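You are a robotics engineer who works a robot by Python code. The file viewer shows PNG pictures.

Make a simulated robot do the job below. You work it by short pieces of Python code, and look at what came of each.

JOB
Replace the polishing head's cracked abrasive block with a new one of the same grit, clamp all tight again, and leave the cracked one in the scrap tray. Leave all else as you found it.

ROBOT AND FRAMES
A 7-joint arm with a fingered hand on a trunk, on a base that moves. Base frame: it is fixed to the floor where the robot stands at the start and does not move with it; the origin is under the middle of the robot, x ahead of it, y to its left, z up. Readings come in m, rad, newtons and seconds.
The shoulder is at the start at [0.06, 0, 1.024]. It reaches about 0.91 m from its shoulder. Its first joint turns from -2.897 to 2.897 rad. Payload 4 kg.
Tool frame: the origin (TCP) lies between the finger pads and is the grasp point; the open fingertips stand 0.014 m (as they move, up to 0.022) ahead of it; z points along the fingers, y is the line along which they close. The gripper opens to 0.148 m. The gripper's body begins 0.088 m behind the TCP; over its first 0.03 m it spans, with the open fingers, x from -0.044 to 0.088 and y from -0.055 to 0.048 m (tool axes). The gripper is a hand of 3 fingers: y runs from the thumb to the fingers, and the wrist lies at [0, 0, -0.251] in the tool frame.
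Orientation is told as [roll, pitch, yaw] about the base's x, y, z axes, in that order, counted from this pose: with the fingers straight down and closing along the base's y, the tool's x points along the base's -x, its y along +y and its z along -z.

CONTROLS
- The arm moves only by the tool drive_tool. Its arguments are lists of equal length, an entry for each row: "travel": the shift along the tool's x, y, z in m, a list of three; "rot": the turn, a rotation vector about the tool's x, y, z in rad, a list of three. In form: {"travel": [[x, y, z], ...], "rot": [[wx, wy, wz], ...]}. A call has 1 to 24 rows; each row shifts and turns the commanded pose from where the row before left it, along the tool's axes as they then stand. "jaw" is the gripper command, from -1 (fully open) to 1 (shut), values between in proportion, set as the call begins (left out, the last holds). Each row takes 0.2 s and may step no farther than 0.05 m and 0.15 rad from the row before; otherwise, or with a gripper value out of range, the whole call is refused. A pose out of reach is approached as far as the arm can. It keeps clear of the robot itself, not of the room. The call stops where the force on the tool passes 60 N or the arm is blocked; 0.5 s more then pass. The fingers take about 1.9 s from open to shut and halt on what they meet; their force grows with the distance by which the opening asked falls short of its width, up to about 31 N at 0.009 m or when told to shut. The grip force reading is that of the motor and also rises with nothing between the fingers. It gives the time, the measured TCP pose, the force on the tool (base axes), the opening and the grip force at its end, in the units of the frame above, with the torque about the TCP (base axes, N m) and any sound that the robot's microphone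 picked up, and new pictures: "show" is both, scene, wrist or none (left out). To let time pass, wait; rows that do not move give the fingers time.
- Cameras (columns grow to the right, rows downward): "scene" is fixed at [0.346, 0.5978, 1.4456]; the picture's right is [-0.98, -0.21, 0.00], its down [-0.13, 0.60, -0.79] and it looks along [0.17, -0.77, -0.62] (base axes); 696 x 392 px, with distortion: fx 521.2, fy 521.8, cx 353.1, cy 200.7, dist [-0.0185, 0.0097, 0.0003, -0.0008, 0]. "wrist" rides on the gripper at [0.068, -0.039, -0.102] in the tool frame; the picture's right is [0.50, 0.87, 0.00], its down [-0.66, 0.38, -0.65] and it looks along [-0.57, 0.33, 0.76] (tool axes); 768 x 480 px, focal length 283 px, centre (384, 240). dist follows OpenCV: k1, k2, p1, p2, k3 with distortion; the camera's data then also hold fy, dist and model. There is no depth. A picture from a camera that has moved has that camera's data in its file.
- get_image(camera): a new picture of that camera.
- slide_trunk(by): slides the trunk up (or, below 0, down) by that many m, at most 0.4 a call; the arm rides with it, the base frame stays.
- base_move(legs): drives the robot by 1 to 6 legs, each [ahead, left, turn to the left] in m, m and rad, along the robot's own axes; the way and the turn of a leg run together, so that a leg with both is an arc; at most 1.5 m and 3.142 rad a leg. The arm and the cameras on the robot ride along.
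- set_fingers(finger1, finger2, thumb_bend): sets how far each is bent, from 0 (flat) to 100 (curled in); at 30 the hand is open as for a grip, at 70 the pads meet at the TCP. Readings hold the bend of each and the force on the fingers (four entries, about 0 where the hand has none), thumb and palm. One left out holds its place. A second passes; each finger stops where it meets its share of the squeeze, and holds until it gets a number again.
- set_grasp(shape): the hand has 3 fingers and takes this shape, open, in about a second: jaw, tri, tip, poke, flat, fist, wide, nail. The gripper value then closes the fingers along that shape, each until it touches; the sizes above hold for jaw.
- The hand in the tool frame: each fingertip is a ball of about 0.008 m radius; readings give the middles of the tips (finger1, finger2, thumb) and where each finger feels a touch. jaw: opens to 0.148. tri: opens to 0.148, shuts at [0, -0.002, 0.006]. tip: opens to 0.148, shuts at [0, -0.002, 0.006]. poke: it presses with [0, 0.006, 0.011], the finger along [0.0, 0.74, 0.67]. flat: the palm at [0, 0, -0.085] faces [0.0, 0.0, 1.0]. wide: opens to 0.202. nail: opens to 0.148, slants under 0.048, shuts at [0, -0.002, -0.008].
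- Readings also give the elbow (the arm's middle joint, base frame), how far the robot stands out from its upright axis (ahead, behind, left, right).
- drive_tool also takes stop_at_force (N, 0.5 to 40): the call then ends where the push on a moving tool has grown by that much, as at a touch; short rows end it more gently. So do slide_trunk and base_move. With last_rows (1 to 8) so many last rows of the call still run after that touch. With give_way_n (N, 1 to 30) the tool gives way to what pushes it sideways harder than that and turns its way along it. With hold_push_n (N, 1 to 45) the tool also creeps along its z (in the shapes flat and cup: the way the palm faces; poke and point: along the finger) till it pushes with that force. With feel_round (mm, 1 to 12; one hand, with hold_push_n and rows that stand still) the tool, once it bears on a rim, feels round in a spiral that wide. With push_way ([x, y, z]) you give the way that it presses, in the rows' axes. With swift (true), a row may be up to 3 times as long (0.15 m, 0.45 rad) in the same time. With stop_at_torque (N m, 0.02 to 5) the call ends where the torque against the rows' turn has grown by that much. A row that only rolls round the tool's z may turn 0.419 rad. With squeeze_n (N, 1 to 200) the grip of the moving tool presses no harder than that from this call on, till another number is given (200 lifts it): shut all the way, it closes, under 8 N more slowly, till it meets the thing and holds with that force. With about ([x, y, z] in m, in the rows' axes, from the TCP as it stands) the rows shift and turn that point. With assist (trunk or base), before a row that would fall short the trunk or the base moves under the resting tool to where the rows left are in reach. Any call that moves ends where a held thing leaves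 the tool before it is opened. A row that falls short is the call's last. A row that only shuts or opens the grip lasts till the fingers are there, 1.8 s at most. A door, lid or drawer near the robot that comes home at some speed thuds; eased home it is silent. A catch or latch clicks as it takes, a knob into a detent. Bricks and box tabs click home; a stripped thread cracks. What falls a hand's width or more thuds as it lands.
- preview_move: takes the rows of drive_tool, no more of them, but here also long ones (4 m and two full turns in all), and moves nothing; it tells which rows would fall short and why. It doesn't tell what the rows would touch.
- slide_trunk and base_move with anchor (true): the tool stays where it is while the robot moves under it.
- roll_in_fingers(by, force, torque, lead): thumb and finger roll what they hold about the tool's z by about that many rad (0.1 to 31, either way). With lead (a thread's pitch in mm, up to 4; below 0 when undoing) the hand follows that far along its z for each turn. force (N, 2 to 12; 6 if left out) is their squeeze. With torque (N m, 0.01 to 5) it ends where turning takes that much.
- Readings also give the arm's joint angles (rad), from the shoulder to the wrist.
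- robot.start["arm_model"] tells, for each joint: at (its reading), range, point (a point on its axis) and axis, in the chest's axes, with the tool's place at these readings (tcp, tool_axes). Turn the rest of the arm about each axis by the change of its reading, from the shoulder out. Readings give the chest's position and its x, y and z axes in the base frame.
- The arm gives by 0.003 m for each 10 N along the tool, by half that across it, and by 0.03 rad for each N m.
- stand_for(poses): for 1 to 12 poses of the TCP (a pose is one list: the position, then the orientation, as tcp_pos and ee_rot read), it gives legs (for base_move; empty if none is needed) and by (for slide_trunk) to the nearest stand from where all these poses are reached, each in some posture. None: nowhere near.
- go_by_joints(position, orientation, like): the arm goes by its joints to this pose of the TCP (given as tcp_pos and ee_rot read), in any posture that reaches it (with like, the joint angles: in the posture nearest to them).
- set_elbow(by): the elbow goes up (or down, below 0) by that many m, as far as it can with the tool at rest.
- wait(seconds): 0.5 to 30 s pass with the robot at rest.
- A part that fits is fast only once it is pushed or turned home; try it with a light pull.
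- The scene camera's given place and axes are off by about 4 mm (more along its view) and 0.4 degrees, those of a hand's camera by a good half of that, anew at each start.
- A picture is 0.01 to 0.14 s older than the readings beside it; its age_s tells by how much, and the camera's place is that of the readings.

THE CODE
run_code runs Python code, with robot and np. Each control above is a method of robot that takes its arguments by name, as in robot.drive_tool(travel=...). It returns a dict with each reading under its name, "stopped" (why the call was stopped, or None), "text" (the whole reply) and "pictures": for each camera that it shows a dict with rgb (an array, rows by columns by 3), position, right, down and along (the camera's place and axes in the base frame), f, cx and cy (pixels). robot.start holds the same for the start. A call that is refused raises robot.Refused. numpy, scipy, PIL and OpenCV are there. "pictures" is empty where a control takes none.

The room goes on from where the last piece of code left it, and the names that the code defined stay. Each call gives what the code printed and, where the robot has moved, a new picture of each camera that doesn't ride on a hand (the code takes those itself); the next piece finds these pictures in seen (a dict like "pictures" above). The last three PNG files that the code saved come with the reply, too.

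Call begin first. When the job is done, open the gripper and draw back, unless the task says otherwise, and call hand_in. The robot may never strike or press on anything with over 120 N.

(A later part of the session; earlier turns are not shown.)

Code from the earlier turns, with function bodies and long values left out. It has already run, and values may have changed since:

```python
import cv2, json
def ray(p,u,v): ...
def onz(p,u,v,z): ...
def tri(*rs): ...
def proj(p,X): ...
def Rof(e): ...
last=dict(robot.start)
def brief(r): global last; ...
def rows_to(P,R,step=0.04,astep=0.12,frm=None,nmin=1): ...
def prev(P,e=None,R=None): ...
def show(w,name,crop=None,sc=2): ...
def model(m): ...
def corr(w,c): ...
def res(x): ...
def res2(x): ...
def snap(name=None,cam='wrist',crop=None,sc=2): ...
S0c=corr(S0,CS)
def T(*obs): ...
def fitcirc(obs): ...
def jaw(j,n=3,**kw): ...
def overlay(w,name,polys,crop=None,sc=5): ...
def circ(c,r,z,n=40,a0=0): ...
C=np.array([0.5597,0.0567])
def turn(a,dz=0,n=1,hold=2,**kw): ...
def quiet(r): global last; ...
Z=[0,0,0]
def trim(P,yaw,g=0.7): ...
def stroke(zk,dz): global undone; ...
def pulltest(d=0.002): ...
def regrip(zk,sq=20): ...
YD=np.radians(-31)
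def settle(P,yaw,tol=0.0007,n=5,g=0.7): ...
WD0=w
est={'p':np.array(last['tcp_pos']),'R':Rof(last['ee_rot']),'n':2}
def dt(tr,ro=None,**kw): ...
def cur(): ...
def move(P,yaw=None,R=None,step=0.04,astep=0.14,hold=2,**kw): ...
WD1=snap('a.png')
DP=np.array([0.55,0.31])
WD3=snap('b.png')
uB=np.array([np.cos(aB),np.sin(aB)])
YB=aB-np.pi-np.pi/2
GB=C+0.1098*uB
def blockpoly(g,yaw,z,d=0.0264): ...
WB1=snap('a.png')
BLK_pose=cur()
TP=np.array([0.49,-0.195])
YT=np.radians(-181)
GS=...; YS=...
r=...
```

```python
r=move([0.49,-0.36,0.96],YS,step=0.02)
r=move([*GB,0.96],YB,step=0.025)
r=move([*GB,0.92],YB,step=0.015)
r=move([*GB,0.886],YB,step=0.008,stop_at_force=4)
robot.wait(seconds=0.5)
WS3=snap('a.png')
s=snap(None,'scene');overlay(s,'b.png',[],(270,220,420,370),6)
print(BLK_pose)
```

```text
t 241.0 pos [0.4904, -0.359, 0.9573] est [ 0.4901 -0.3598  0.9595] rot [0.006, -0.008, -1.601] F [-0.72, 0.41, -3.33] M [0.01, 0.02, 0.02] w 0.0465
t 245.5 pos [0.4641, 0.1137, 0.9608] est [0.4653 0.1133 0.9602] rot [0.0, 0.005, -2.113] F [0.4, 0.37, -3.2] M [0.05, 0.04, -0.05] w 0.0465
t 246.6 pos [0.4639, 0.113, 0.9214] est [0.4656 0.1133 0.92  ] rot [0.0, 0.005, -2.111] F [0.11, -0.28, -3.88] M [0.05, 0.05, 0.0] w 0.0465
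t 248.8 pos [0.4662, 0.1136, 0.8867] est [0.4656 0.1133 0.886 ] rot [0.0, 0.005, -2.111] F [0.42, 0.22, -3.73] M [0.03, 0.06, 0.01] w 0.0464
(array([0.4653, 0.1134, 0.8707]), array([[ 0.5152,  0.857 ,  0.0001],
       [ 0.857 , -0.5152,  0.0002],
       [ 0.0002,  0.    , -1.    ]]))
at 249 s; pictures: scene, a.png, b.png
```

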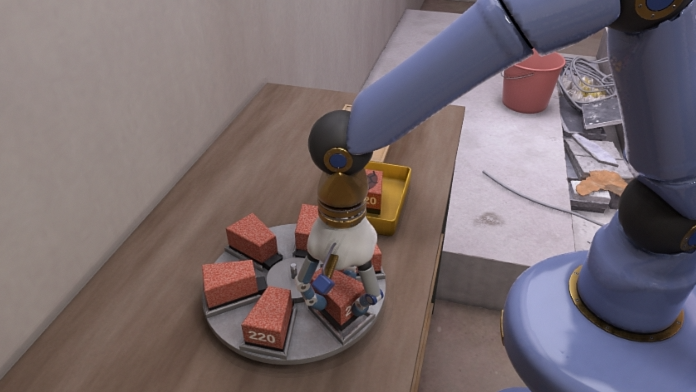

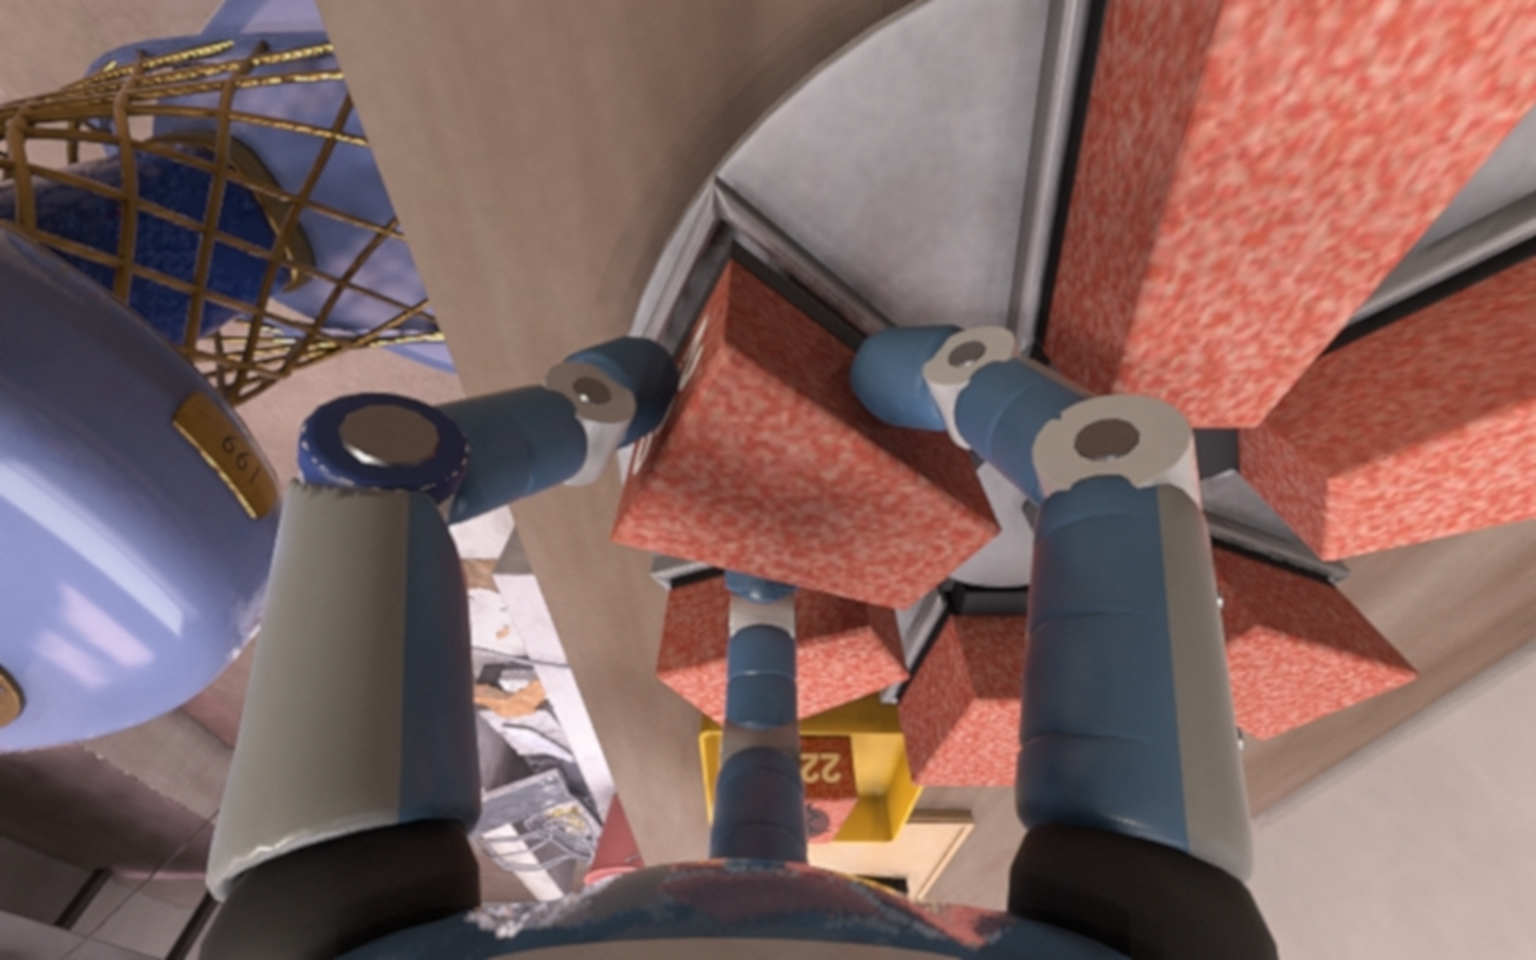

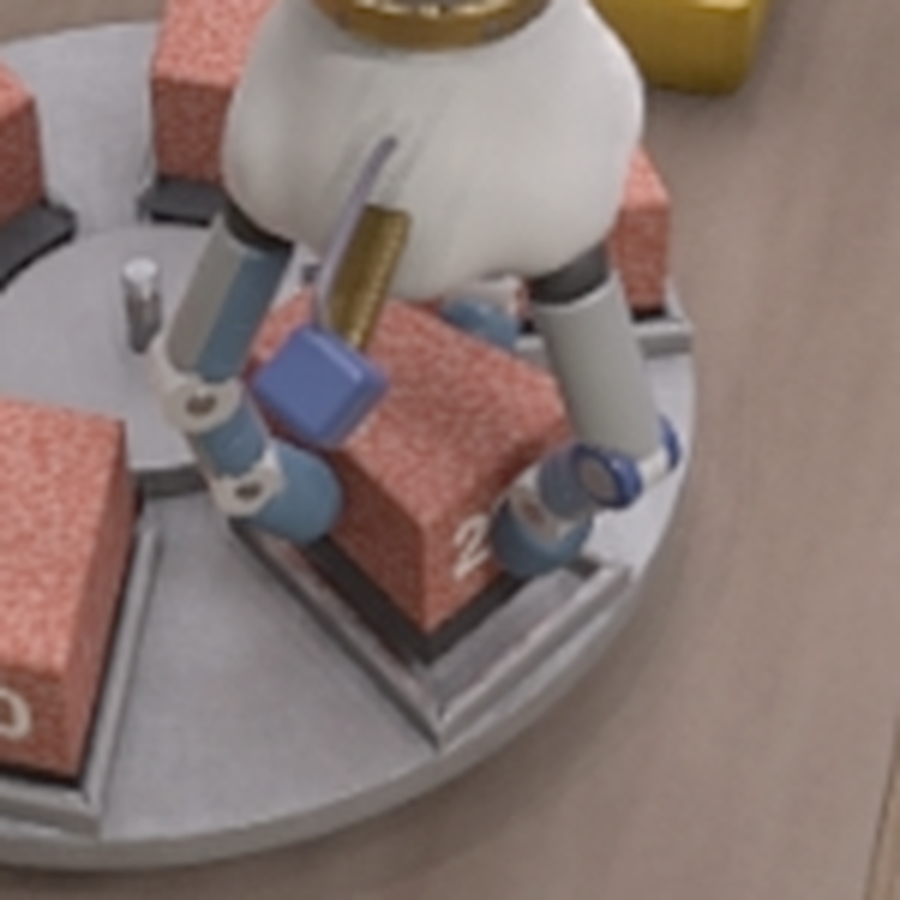

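```python
def bp(w,u,v,z): return onz(w,u/2,v/2,z)[:2]
feat=[((718,200),(718,176),0.839),((655,720),(657,673),0.8825),((921,718),(907,675),0.8825),((1464,717),(1418,675),0.8825),((1297,780),(1266,738),0.8825),((1379,608),(1325,560),0.8825),((1313,473),(1259,428),0.8825),((650,605),(651,574),0.839)]
D=np.array([bp(WS3,*b,z)-bp(WB1,*a,z) for a,b,z in feat]);print(D*1000,D.mean(0)*1000)
zt=0.8825+(0.8867-0.8697)
for a,b in [((606,535),(613,540)),((897,609),(903,610)),((991,523),(1000,527))]:
    print((bp(WS3,*b,zt)-bp(WB1,*a,0.8825)-np.median(D,0))*1000)
print((bp(WS3,732,240,zt-0.05)-bp(WB1,724,247,0.8365)-np.median(D,0))*1000)
print('inward dir',-uB)
```

```text
[[ 0.4785  0.7073]
 [ 0.8192  2.2708]
 [ 0.1213  0.0742]
 [-0.2023  0.293 ]
 [-1.4583  2.9143]
 [-1.8693  1.3728]
 [ 0.1969  0.2395]
 [-0.0697 -0.597 ]] [-0.248   0.9094]
[ 3.6481 -1.2366]
[2.7282 0.9175]
[ 3.0029 -0.5396]
[ 3.2488 -0.345 ]
inward dir [ 0.8572 -0.515 ]
at 249 s; pictures: none, as the robot has not moved
```

```python
G2=est['p'][:2]+[-0.0026,0.0003]
r=move([*G2,0.882],YB,step=0.002)
w=snap('b.png')
r=move([*G2,0.866],YB,step=0.001,hold=0,stop_at_force=5)
r=dt([Z]*3);brief(r);print(r['mean force'])
WS4=snap('a.png')
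s=snap(None,'scene');overlay(s,'c.png',[],(270,220,420,370),6)
```

```text
t 250.8 pos [0.4629, 0.112, 0.8827] est [0.463  0.1136 0.882 ] rot [0.0, 0.005, -2.111] F [-0.06, 0.32, -3.51] M [-0.02, 0.06, 0.0] w 0.0461
STOP stopped in row 17: the force on the tool changed by as much as was asked; the commanded pose now lies on the row's line, as far along as the tool got
t 254.8 pos [0.4619, 0.1121, 0.8678] est [0.4628 0.1133 0.8678] rot [0.002, 0.005, -2.113] F [-0.3, 1.3, -1.9] M [0.05, -0.02, -0.05] w 0.0455
t 255.9 stop None pos [0.4621, 0.112, 0.8678] rot [0.002, 0.005, -2.113] F [-0.2, 1.7, -2.3] M [0.04, -0.03, -0.05] w 0.0456 ff 22.0
[-0.63, 1.99, -1.62]
at 256 s; pictures: scene, b.png, a.png, c.png
```

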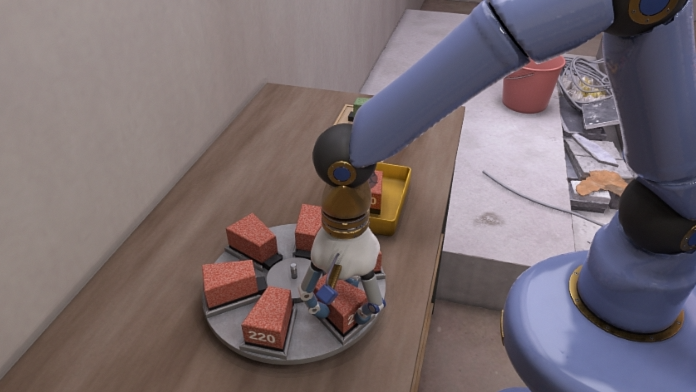

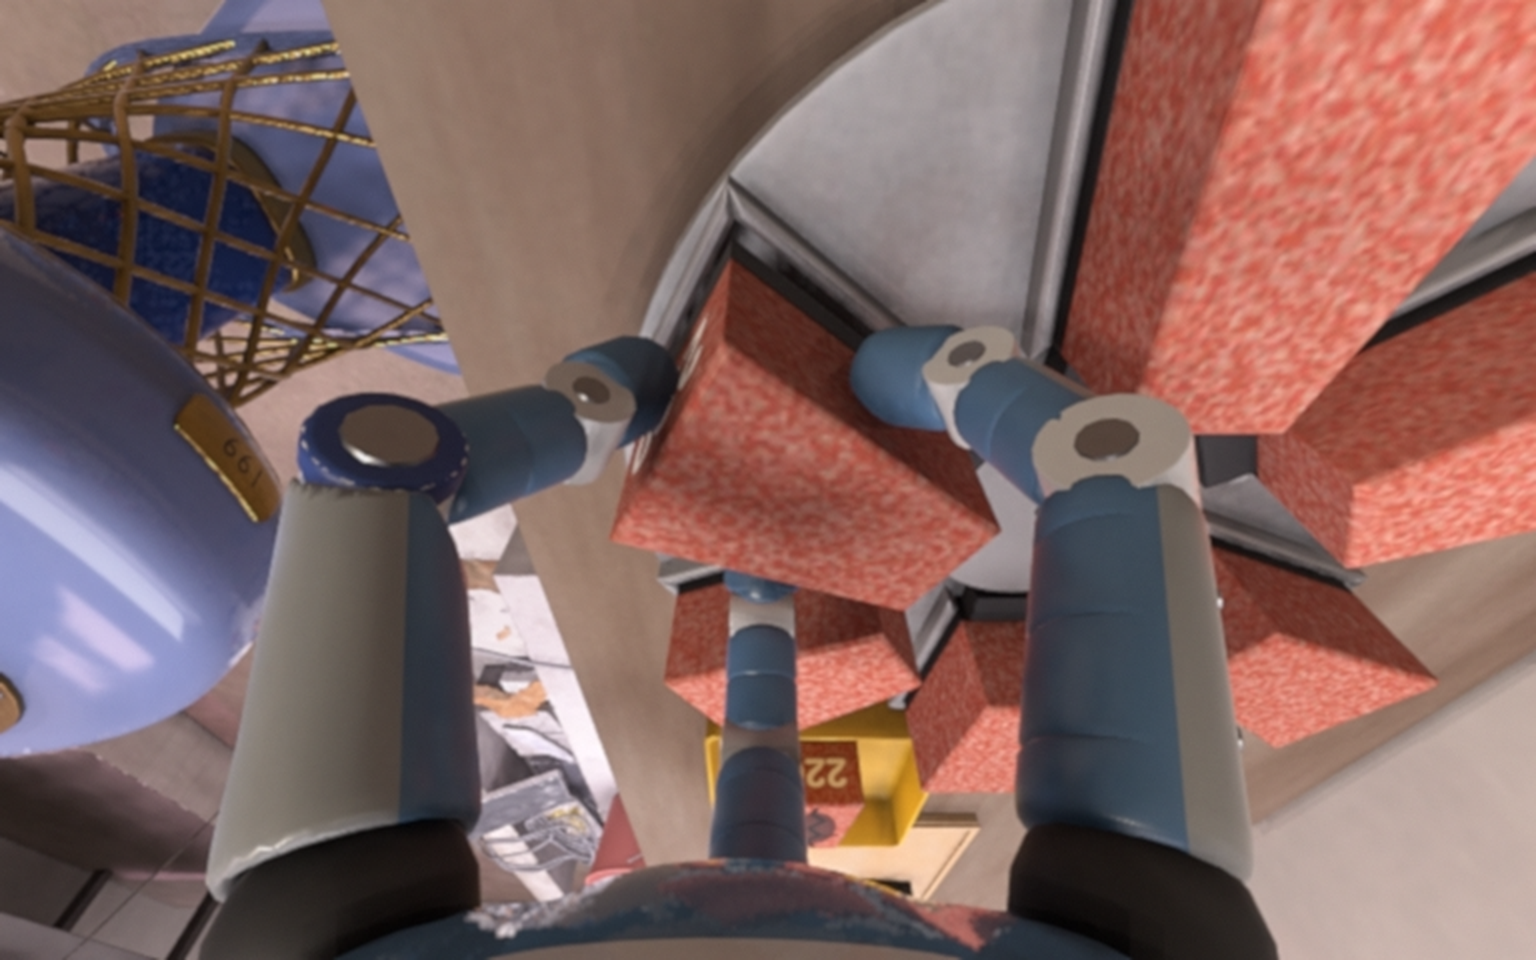

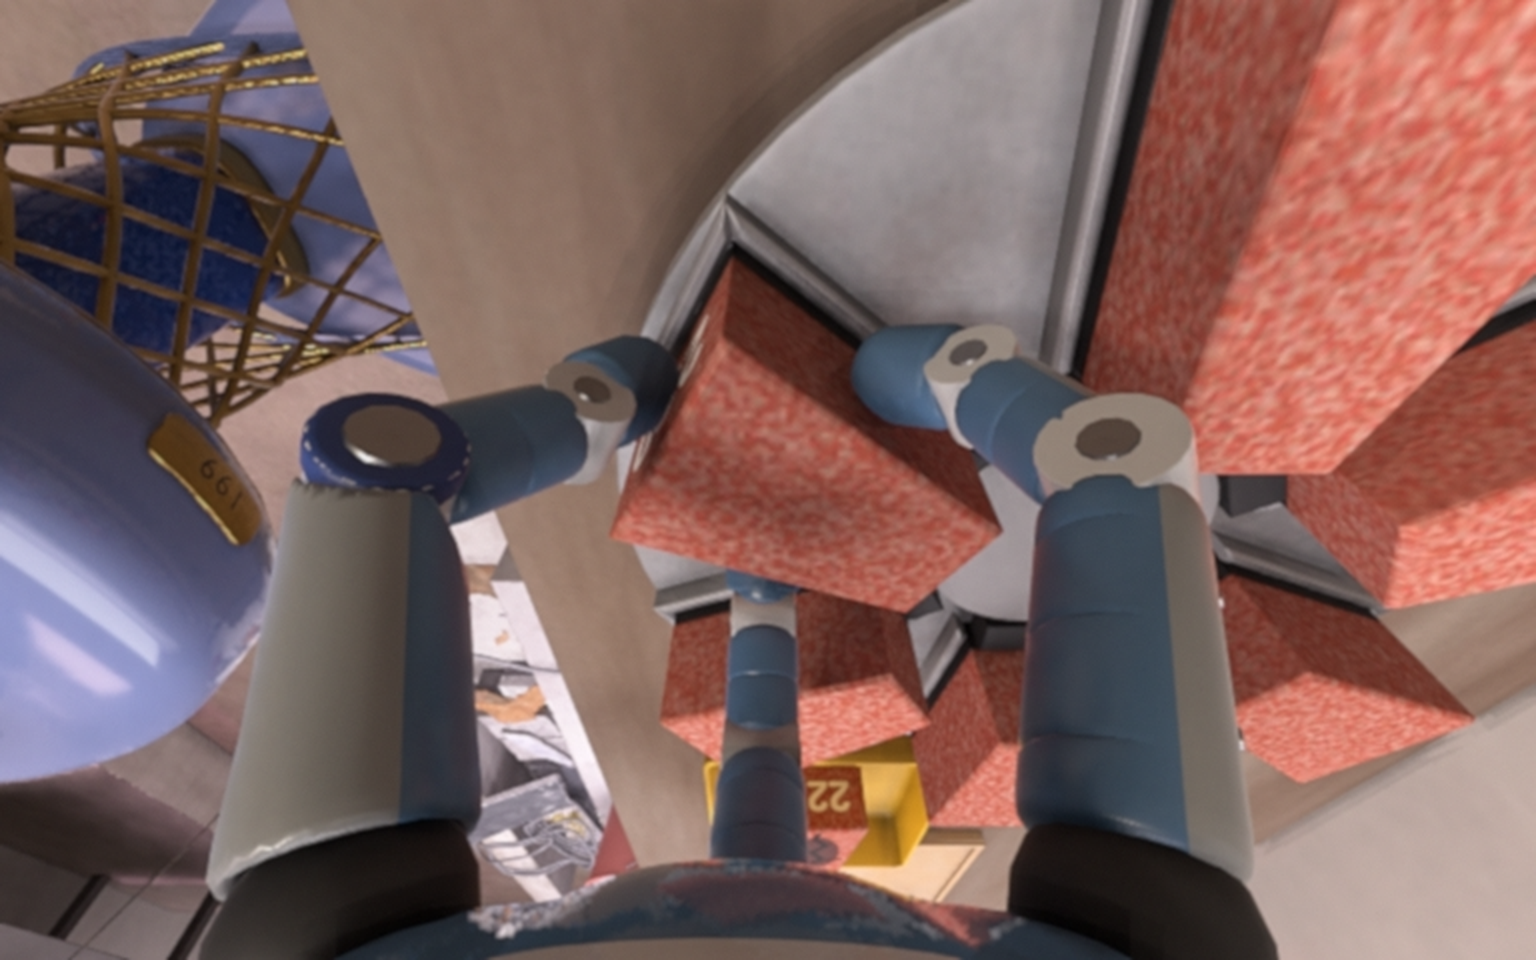

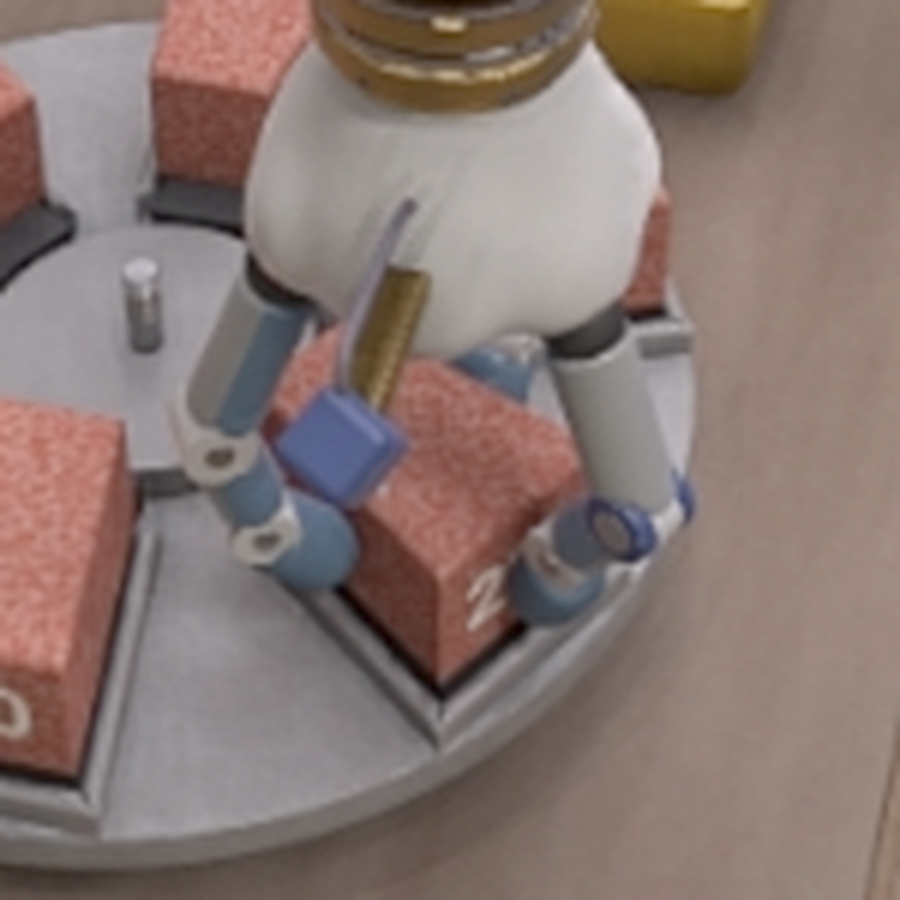

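```python
r=dt([[0,0,0.001],[0,0,0.001]]+[Z]*3);brief(r);print(r['mean force'])
r=dt([[0,0,-0.0008]]+[Z]*2)
r=dt([Z]*4,jaw=0.1)
r=move([*est['p'][:2],0.905],step=0.008)
r=move([*GB,0.905],YB)
robot.wait(seconds=0.5)
WS5=snap(None)
overlay(WS5,'a.png',[(blockpoly(GB,YB,0.8825),(0,255,0))],(260,60,560,300),4)
r=move([*GB,0.95],YB)
r=move([*DP,0.95],YD,jaw=0.28)
s=snap(None,'scene');overlay(s,'b.png',[],(290,255,400,355),9);overlay(S0c,'c.png',[],(290,255,400,355),9)
```

```text
t 257.4 stop None pos [0.462, 0.1136, 0.8683] rot [0.007, 0.0, -2.113] F [-0.3, 1.8, 3.1] M [-0.05, 0.0, -0.06] w 0.0456 ff 22.0
[-0.49, 1.21, 2.85]
t 262.1 pos [0.4632, 0.1131, 0.9052] est [0.4626 0.1133 0.905 ] rot [0.005, 0.002, -2.113] F [0.06, 0.19, 0.02] M [-0.03, -0.01, 0.0] w 0.0658
t 262.8 pos [0.4657, 0.1123, 0.9058] est [0.4656 0.1131 0.9052] rot [0.005, 0.002, -2.113] F [0.03, 0.27, 0.04] M [-0.03, -0.02, 0.0] w 0.0658
t 264.2 pos [0.465, 0.1106, 0.9492] est [0.4655 0.1127 0.9498] rot [-0.002, -0.002, -2.109] F [-0.17, -0.29, 0.79] M [-0.02, 0.01, -0.02] w 0.0658
t 267.2 pos [0.5493, 0.3123, 0.9511] est [0.5499 0.3105 0.9502] rot [-0.005, 0.002, -0.539] F [0.04, 0.29, 0.14] M [0.03, 0.03, 0.02] w 0.0519
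at 267 s; pictures: scene, a.png, b.png, c.png
```

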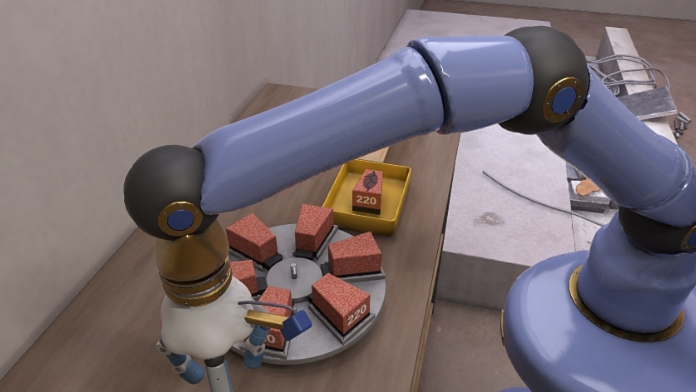

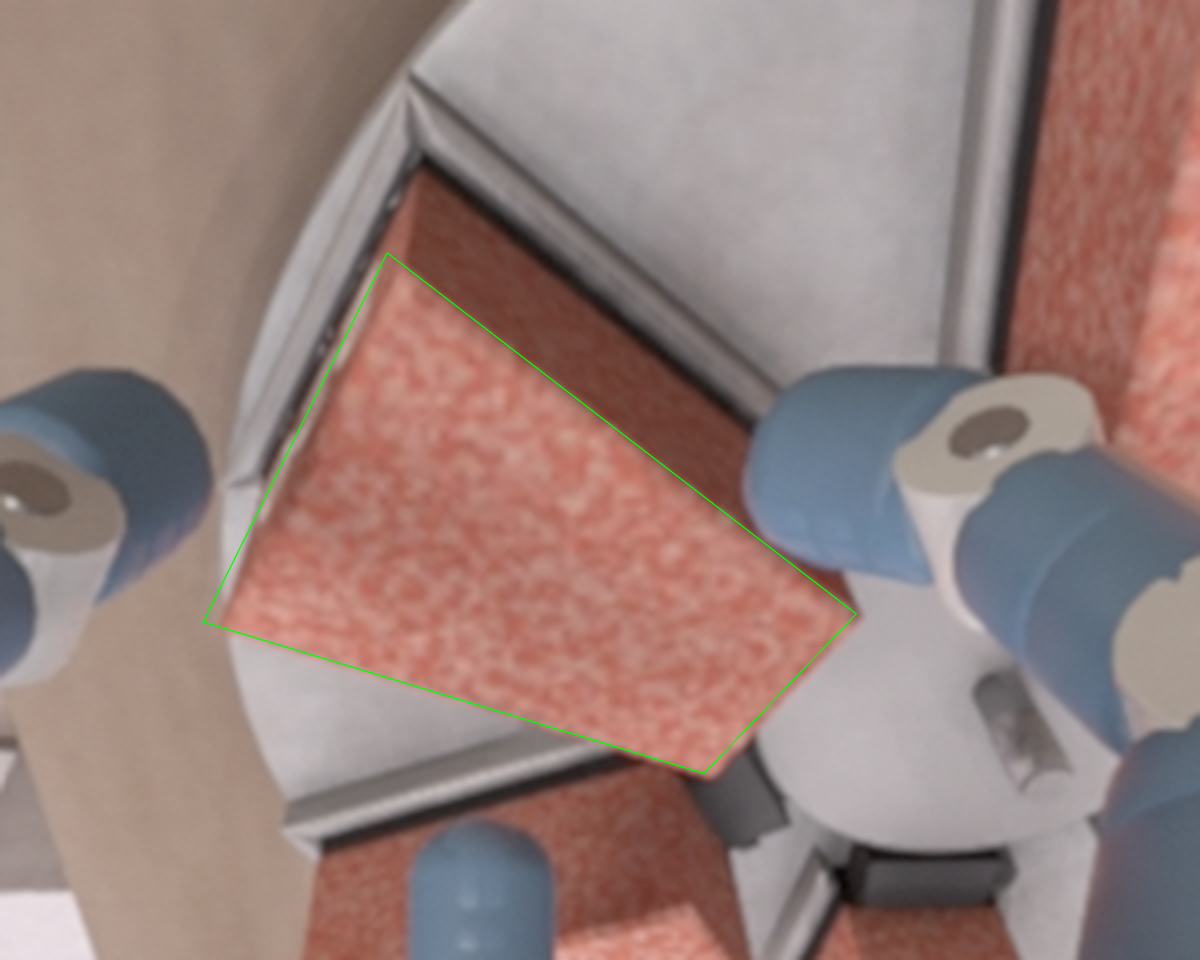

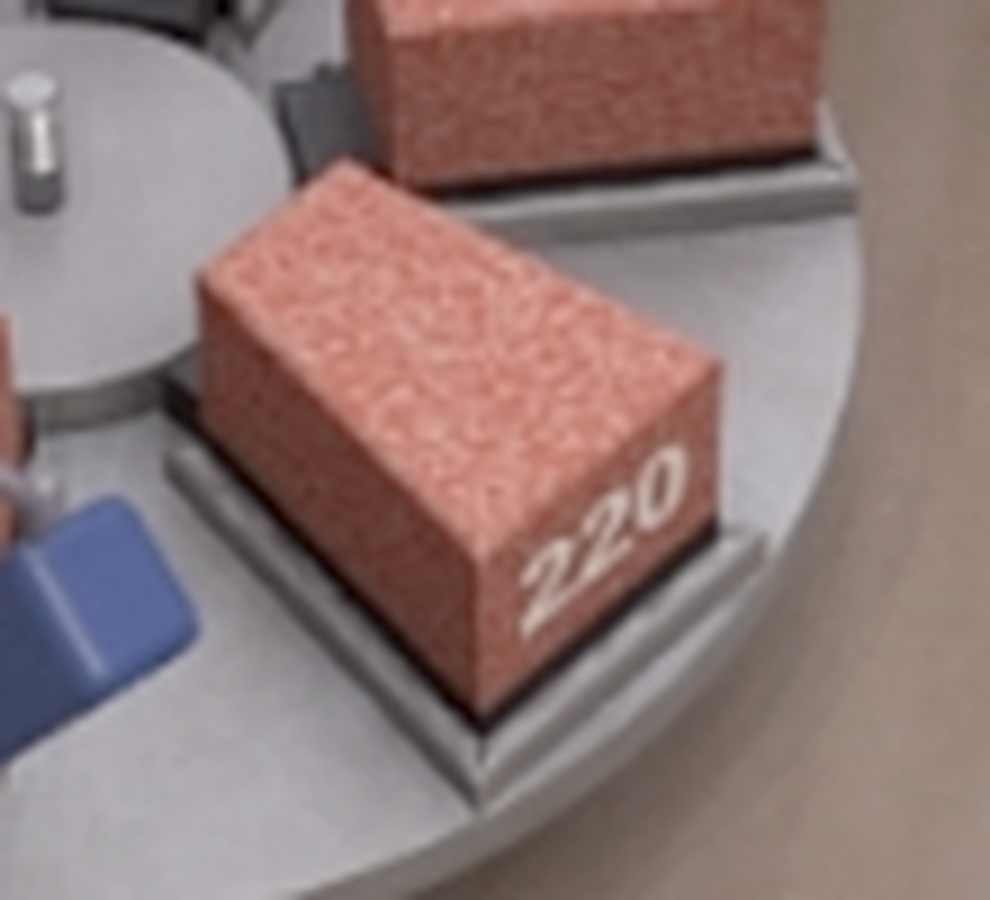

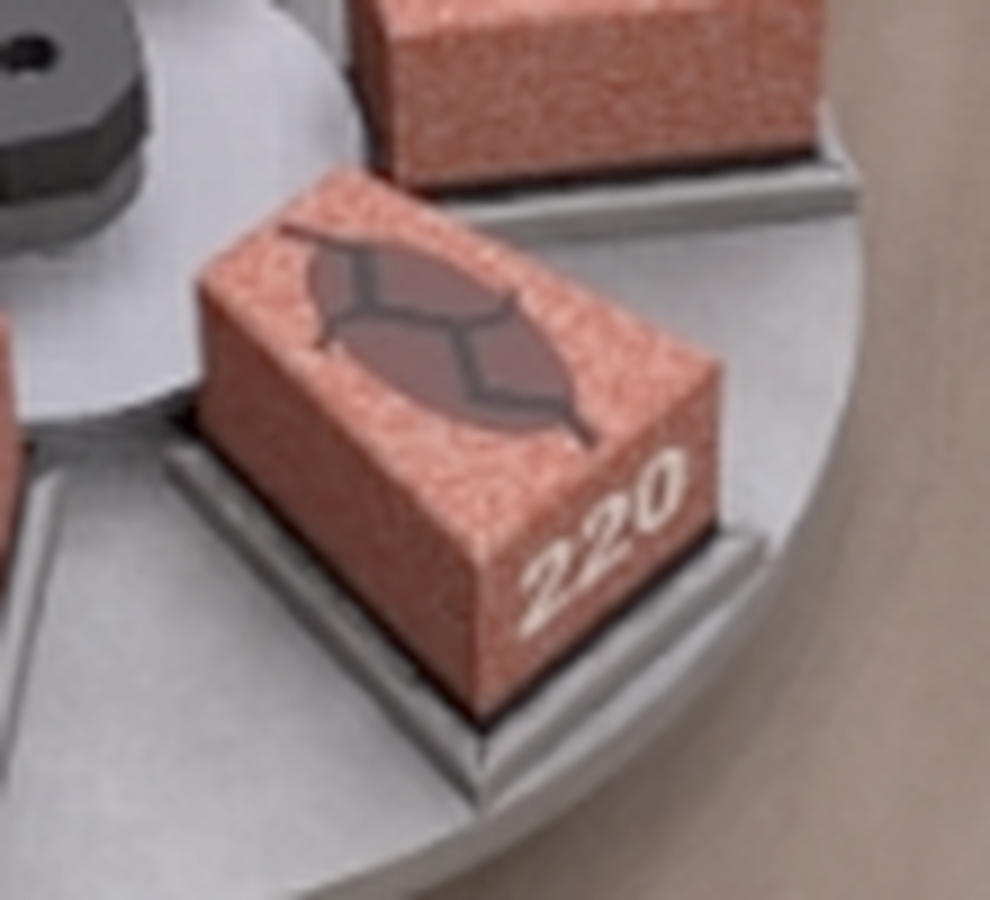

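```python
def dark_blob(w,u,v,rad=9,bright=False):
    g=cv2.GaussianBlur(w['rgb'].astype(float).mean(2),(0,0),0.7)
    u0,v0=int(round(u)),int(round(v));P=g[v0-rad:v0+rad+1,u0-rad:u0+rad+1]
    if bright:P=-P
    th=(P.min()+np.percentile(P,85))/2
    wt=np.clip((th-P)/(0.2*(th-P.min()))+0.5,0,1);yy,xx=np.mgrid[-rad:rad+1,-rad:rad+1]
    return u0+(wt*xx).sum()/wt.sum()+0.5,v0+(wt*yy).sum()/wt.sum()+0.5
def tool_pt(uv,zt):
    # point in the tool frame seen at pixel uv, lying zt ahead of the TCP
    M=np.stack([WB1['right'],WB1['down'],WB1['along']],1)
    d=Rt_cam@np.array([(uv[0]-384)/283.3,(uv[1]-240)/283.3,1])
    return pt_cam+d*(zt-pt_cam[2])/d[2]
r=move([*DP,0.86],YD,step=0.02)
robot.wait(seconds=0.5)
w=snap('a.png')
Rm=Rof(last['ee_rot']);Rt_cam=Rm.T@np.stack([w['right'],w['down'],w['along']],1);pt_cam=Rm.T@(w['position']-np.array(last['tcp_pos']))
print(pt_cam,Rt_cam)
uv=dark_blob(w,386,175,14);print(uv,onz(w,*uv,0.8185),onz(WD3,*dark_blob(WD3,386,175,14),0.8185))
print('hole in hand earlier',dark_blob(WD1,384,217,16),tool_pt(dark_blob(WD1,384,217,16),0.003))
```

```text
t 268.8 pos [0.5503, 0.3095, 0.8624] est [0.5501 0.3099 0.8605] rot [-0.003, 0.001, -0.543] F [0.01, 0.37, -0.33] M [0.04, -0.02, 0.0] w 0.0519
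[ 0.0697 -0.0364 -0.0999] [[ 0.501  -0.6546 -0.5661]
 [ 0.8654  0.3819  0.3244]
 [ 0.0039 -0.6525  0.7578]]
(np.float64(385.77001928304594), np.float64(176.26593393232562)) [0.5483 0.3133 0.8185] [0.5468 0.3128 0.8185]
hole in hand earlier (np.float64(384.0899129391456), np.float64(216.9324141437333)) [0.0046 0.0008 0.003 ]
at 269 s; pictures: scene, a.png
```

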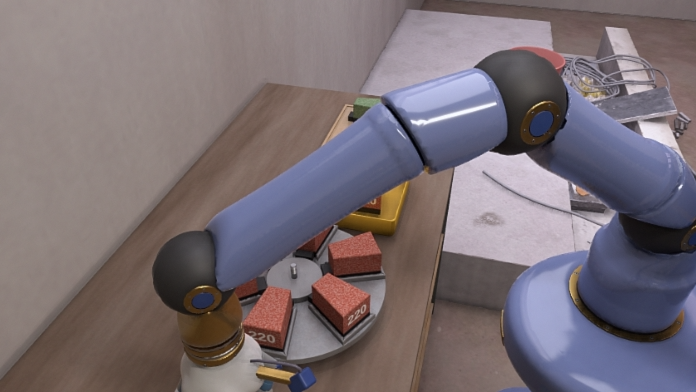

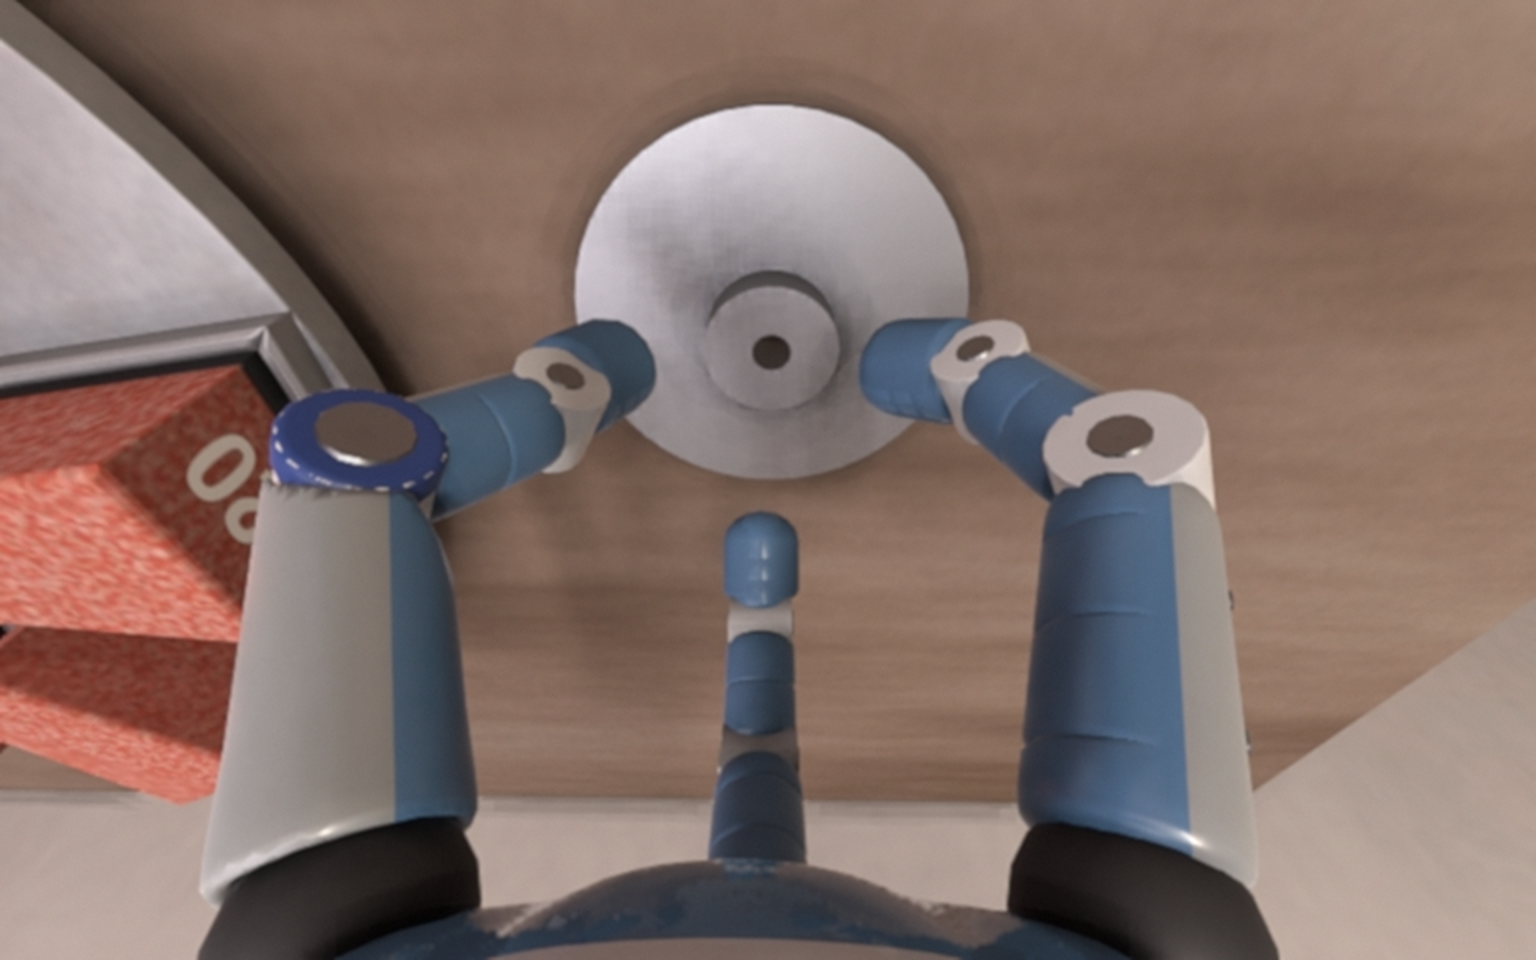

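```python
DP2=np.array([0.548,0.3125])
r=move([*DP2,0.83],YD,step=0.008,stop_at_force=3)
r=move([*DP2,0.817],YD,step=0.001,hold=0,stop_at_force=2.5)
r=dt([[0,0,-0.0006]]+[Z]*3);brief(r);print(r['mean force'])
r=dt([Z]*6,jaw=1.0,squeeze_n=24);brief(r);print(r['mean force'],r['fingertips'],r.get('touch'),r['finger forces'])
p0=est['p'].copy()
r=move(p0+[0,0,0.006],step=0.002,hold=3)
r=move([*p0[:2],0.93],step=0.012,hold=3)
w=snap('a.png');print(dark_blob(w,382,218,16))
```

```text
t 271.1 pos [0.5466, 0.3118, 0.829] est [0.5477 0.3124 0.8298] rot [-0.003, 0.001, -0.543] F [-0.07, -0.02, -0.07] M [0.0, -0.01, -0.02] w 0.0519
STOP stopped in row 13: the force on the tool changed by as much as was asked; the commanded pose now lies on the row's line, as far along as the tool got
t 274.2 pos [0.5481, 0.3125, 0.8198] est [0.548  0.3125 0.8198] rot [-0.003, 0.0, -0.543] F [0.2, 0.1, 1.8] M [0.02, -0.01, -0.01] w 0.0526
t 275.1 stop None pos [0.5483, 0.3123, 0.8214] rot [-0.003, 0.0, -0.543] F [-0.1, -0.8, -0.5] M [-0.01, 0.03, 0.0] w 0.0524 ff 0.1
[-0.37, -0.32, 0.26]
t 277.1 stop None pos [0.5466, 0.3122, 0.8204] rot [-0.006, 0.001, -0.542] F [-0.3, -1.7, 0.1] M [-0.06, 0.03, -0.03] w 0.0315 ff 16.9
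[-0.26, -0.62, 0.29] [[0.0187, 0.0116, 0.0054], [-0.021, 0.0122, 0.0049], [0.0001, -0.0219, 0.0048]] [[0.0144, 0.0089, 0.0065], [-0.0162, 0.0108, 0.0042], [0.001, -0.0172, 0.0051]] [14.7, 13.9, 0.1, 0.0, 15.8, 0.0]
t 278.6 pos [0.5475, 0.3119, 0.8256] est [0.548  0.3124 0.8266] rot [-0.007, 0.002, -0.542] F [-0.28, 0.26, -4.67] M [-0.02, 0.0, -0.02] w 0.0314
t 281.1 pos [0.5489, 0.3123, 0.9302] est [0.548  0.3124 0.93  ] rot [-0.006, 0.002, -0.542] F [-0.35, -0.1, -4.74] M [-0.02, 0.01, -0.01] w 0.0315
(np.float64(381.7778161024449), np.float64(223.76814637752878))
at 281 s; pictures: scene, a.png
```

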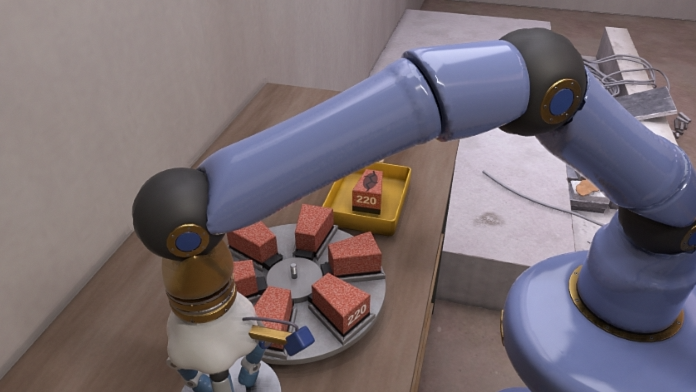

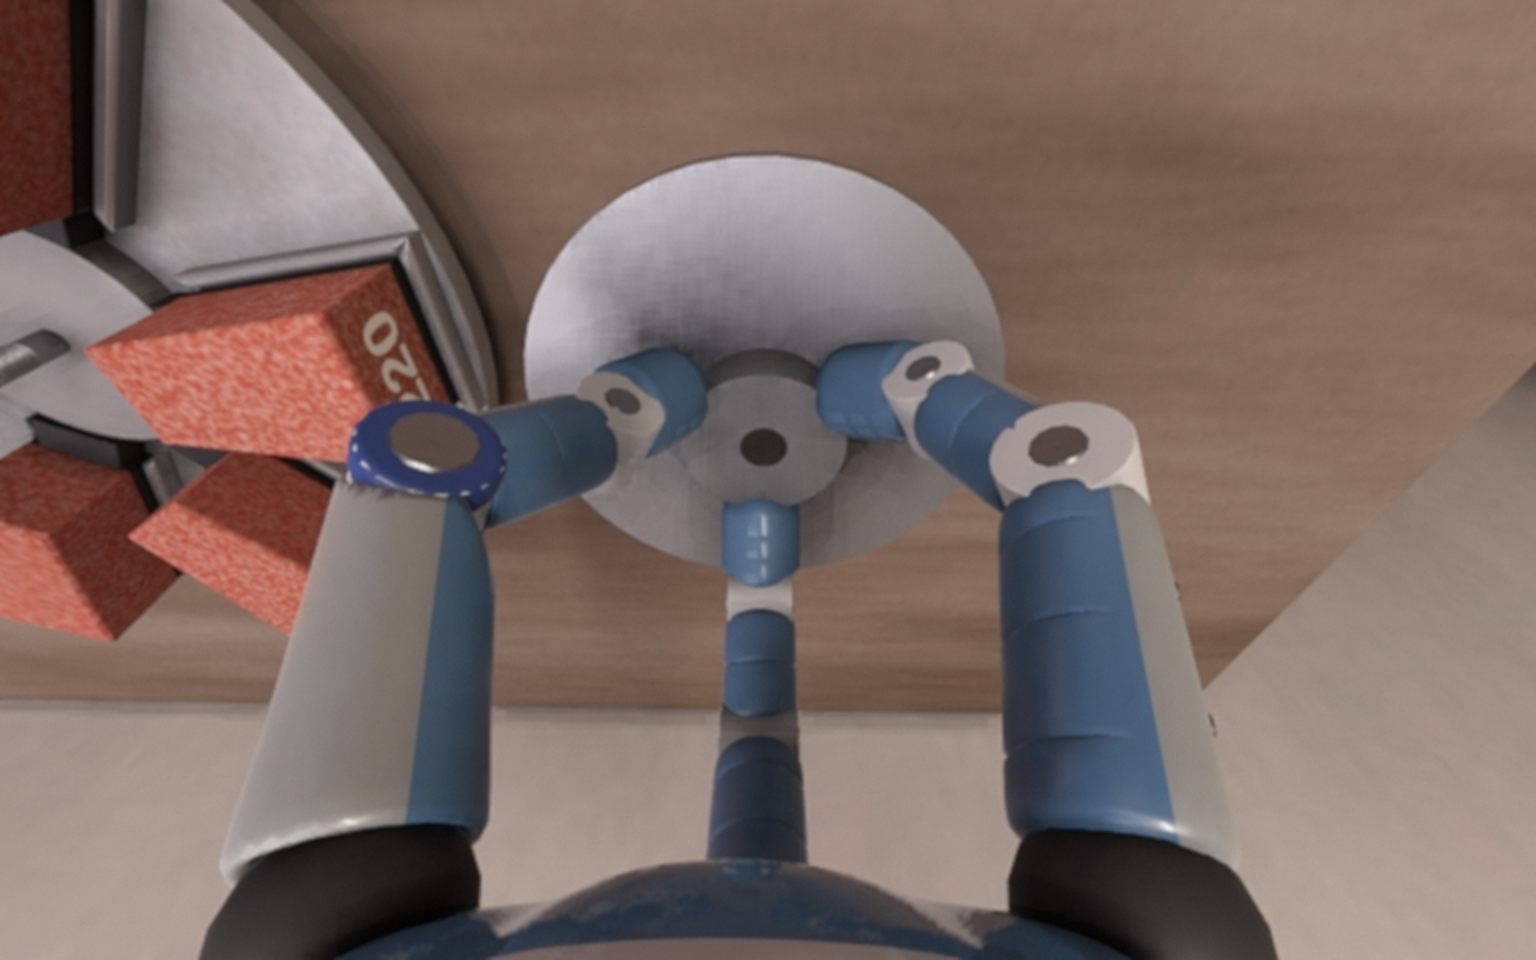

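```python
hn=tool_pt(dark_blob(w,382,223,16),0.003);ho=tool_pt(dark_blob(WD1,384,217,16),0.003)
dh=Rof([0,0,YD])@(hn-ho);print(hn,ho,dh)
r=move([*est['p'][:2],0.94],YD,step=0.01)
r=move([*C,0.94],YD,step=0.02)
r=move([*C,0.9265],YD,step=0.006,hold=3)
robot.wait(seconds=0.5)
w=snap('a.png')
def bg_pose(w,ref,pts3,uvs,half=12):
    # track patches of fixed features from ref to w, and give the shift of the back-projected points
    g0=cv2.cvtColor(ref['rgb'],cv2.COLOR_RGB2GRAY);g1=cv2.cvtColor(w['rgb'],cv2.COLOR_RGB2GRAY)
    out=[]
    for z,(u,v) in zip(pts3,uvs):
        X=onz(ref,u,v,z);q=proj(w,X)[0]
        a=cv2.getRectSubPix(g0,(2*half+1,2*half+1),(u-.5,v-.5)).astype(np.float32)
        b=cv2.getRectSubPix(g1,(2*half+17,2*half+17),(q[0]-.5,q[1]-.5)).astype(np.float32)
        m=cv2.matchTemplate(cv2.resize(b,None,fx=4,fy=4,interpolation=cv2.INTER_CUBIC),cv2.resize(a,None,fx=4,fy=4,interpolation=cv2.INTER_CUBIC),cv2.TM_CCOEFF_NORMED)
        _,mx,_,loc=cv2.minMaxLoc(m);q2=q+np.array(loc)/4-8
        out.append((X,q2,mx))
    return out
o=bg_pose(w,WD1,[0.8825]*5+[0.839]*2,[(285,91),(111,126),(648,130),(268,292),(494,291),(147,90),(614,93)])
for X,q,mx in o: print(X,(onz(w,*q,X[2])-X)*1000,round(mx,2))
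print(WD1['position'],w['position'])
```

```text
[0.0008 0.0019 0.003 ] [0.0046 0.0008 0.003 ] [ 0.0038 -0.0011 -0.    ]
t 282.0 pos [0.5472, 0.3129, 0.9416] est [0.548  0.3124 0.94  ] rot [-0.006, 0.002, -0.542] F [0.29, 0.19, -4.53] M [-0.04, -0.02, 0.0] w 0.0315
t 285.2 pos [0.5602, 0.0552, 0.9416] est [0.5597 0.0567 0.94  ] rot [0.0, 0.002, -0.54] F [0.1, 0.27, -5.11] M [-0.06, 0.03, 0.02] w 0.0315
t 286.5 pos [0.5613, 0.0558, 0.9264] est [0.5597 0.0567 0.9265] rot [0.0, 0.002, -0.54] F [-0.32, 0.15, -4.92] M [-0.01, 0.03, 0.01] w 0.0315
[0.5139 0.0123 0.8825] [0.0985 0.3336 0.    ] 0.88
[ 0.529  -0.0795  0.8825] [0.1308 0.6625 0.    ] 0.98
[0.534  0.1938 0.8825] [0.0958 0.0909 0.    ] 1.0
[ 0.6615 -0.0368  0.8825] [0.015  0.3868 0.    ] 0.99
[0.6625 0.1463 0.8825] [-5.0438 -4.309   0.    ] 0.87
[ 0.5225 -0.0851  0.839 ] [-0.1457  0.2222  0.    ] 1.0
[0.5271 0.1996 0.839 ] [0.1062 0.0951 0.    ] 0.99
[0.4804 0.0588 1.0289] [0.4814 0.0609 1.0284]
at 287 s; pictures: scene, a.png
```

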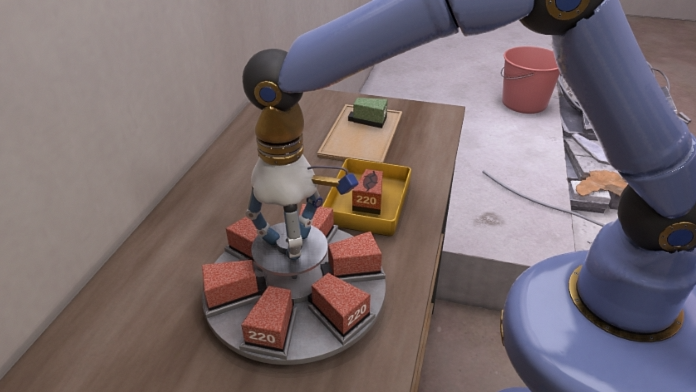

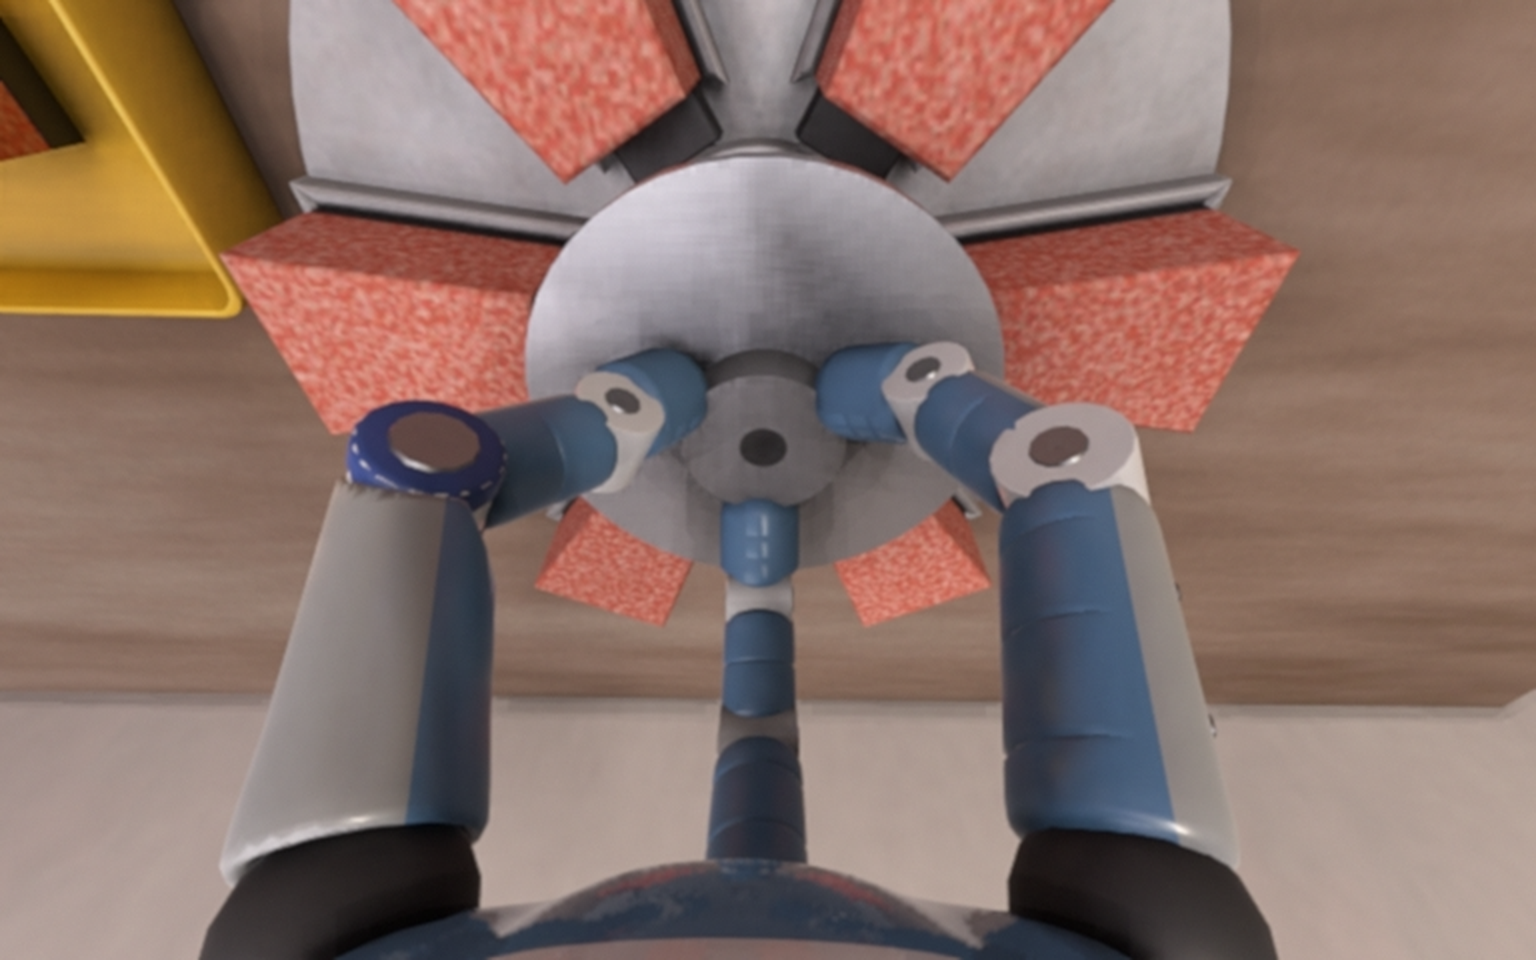

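```python
def hole_w(w,u=382,v=222):
    ztcp=w['position'][2]+pt_cam[2]
    return onz(w,*dark_blob(w,u,v,16),ztcp-0.003)
Hn=hole_w(w);Ho=hole_w(WD1,384,217);print(Hn,Ho,onz(WD0,383,217.5,0.8635),onz(WD0,383,227,0.8695))
d=(Ho-Hn)[:2]+[0.0003,-0.0003];print(d)
G3=est['p'][:2]+d
r=move([*G3,0.915],YD,step=0.004,hold=3)
w=snap(None);print(hole_w(w))
r=move([*G3,0.8975],YD,step=0.003,hold=3,stop_at_force=3)
robot.wait(seconds=0.5)
w=snap('a.png');print(hole_w(w))
s=snap(None,'scene');overlay(s,'b.png',[],(230,215,360,335),8)
```

```text
[0.5601 0.0583 0.9255] [0.5556 0.0583 0.926 ] [0.5605 0.0571 0.8635] [0.5614 0.0571 0.8695]
[-0.0042 -0.0003]
t 288.8 pos [0.5565, 0.0553, 0.9141] est [0.5555 0.0564 0.915 ] rot [0.002, 0.001, -0.538] F [-0.18, 0.02, -5.05] M [0.0, 0.02, -0.03] w 0.0316
[0.5561 0.0586 0.9128]
t 290.8 pos [0.5554, 0.0546, 0.8967] est [0.5555 0.0564 0.8975] rot [0.003, 0.002, -0.541] F [0.81, -0.04, -4.56] M [-0.02, 0.0, 0.0] w 0.032
[0.5554 0.0566 0.8958]
at 291 s; pictures: scene, a.png, b.png
```

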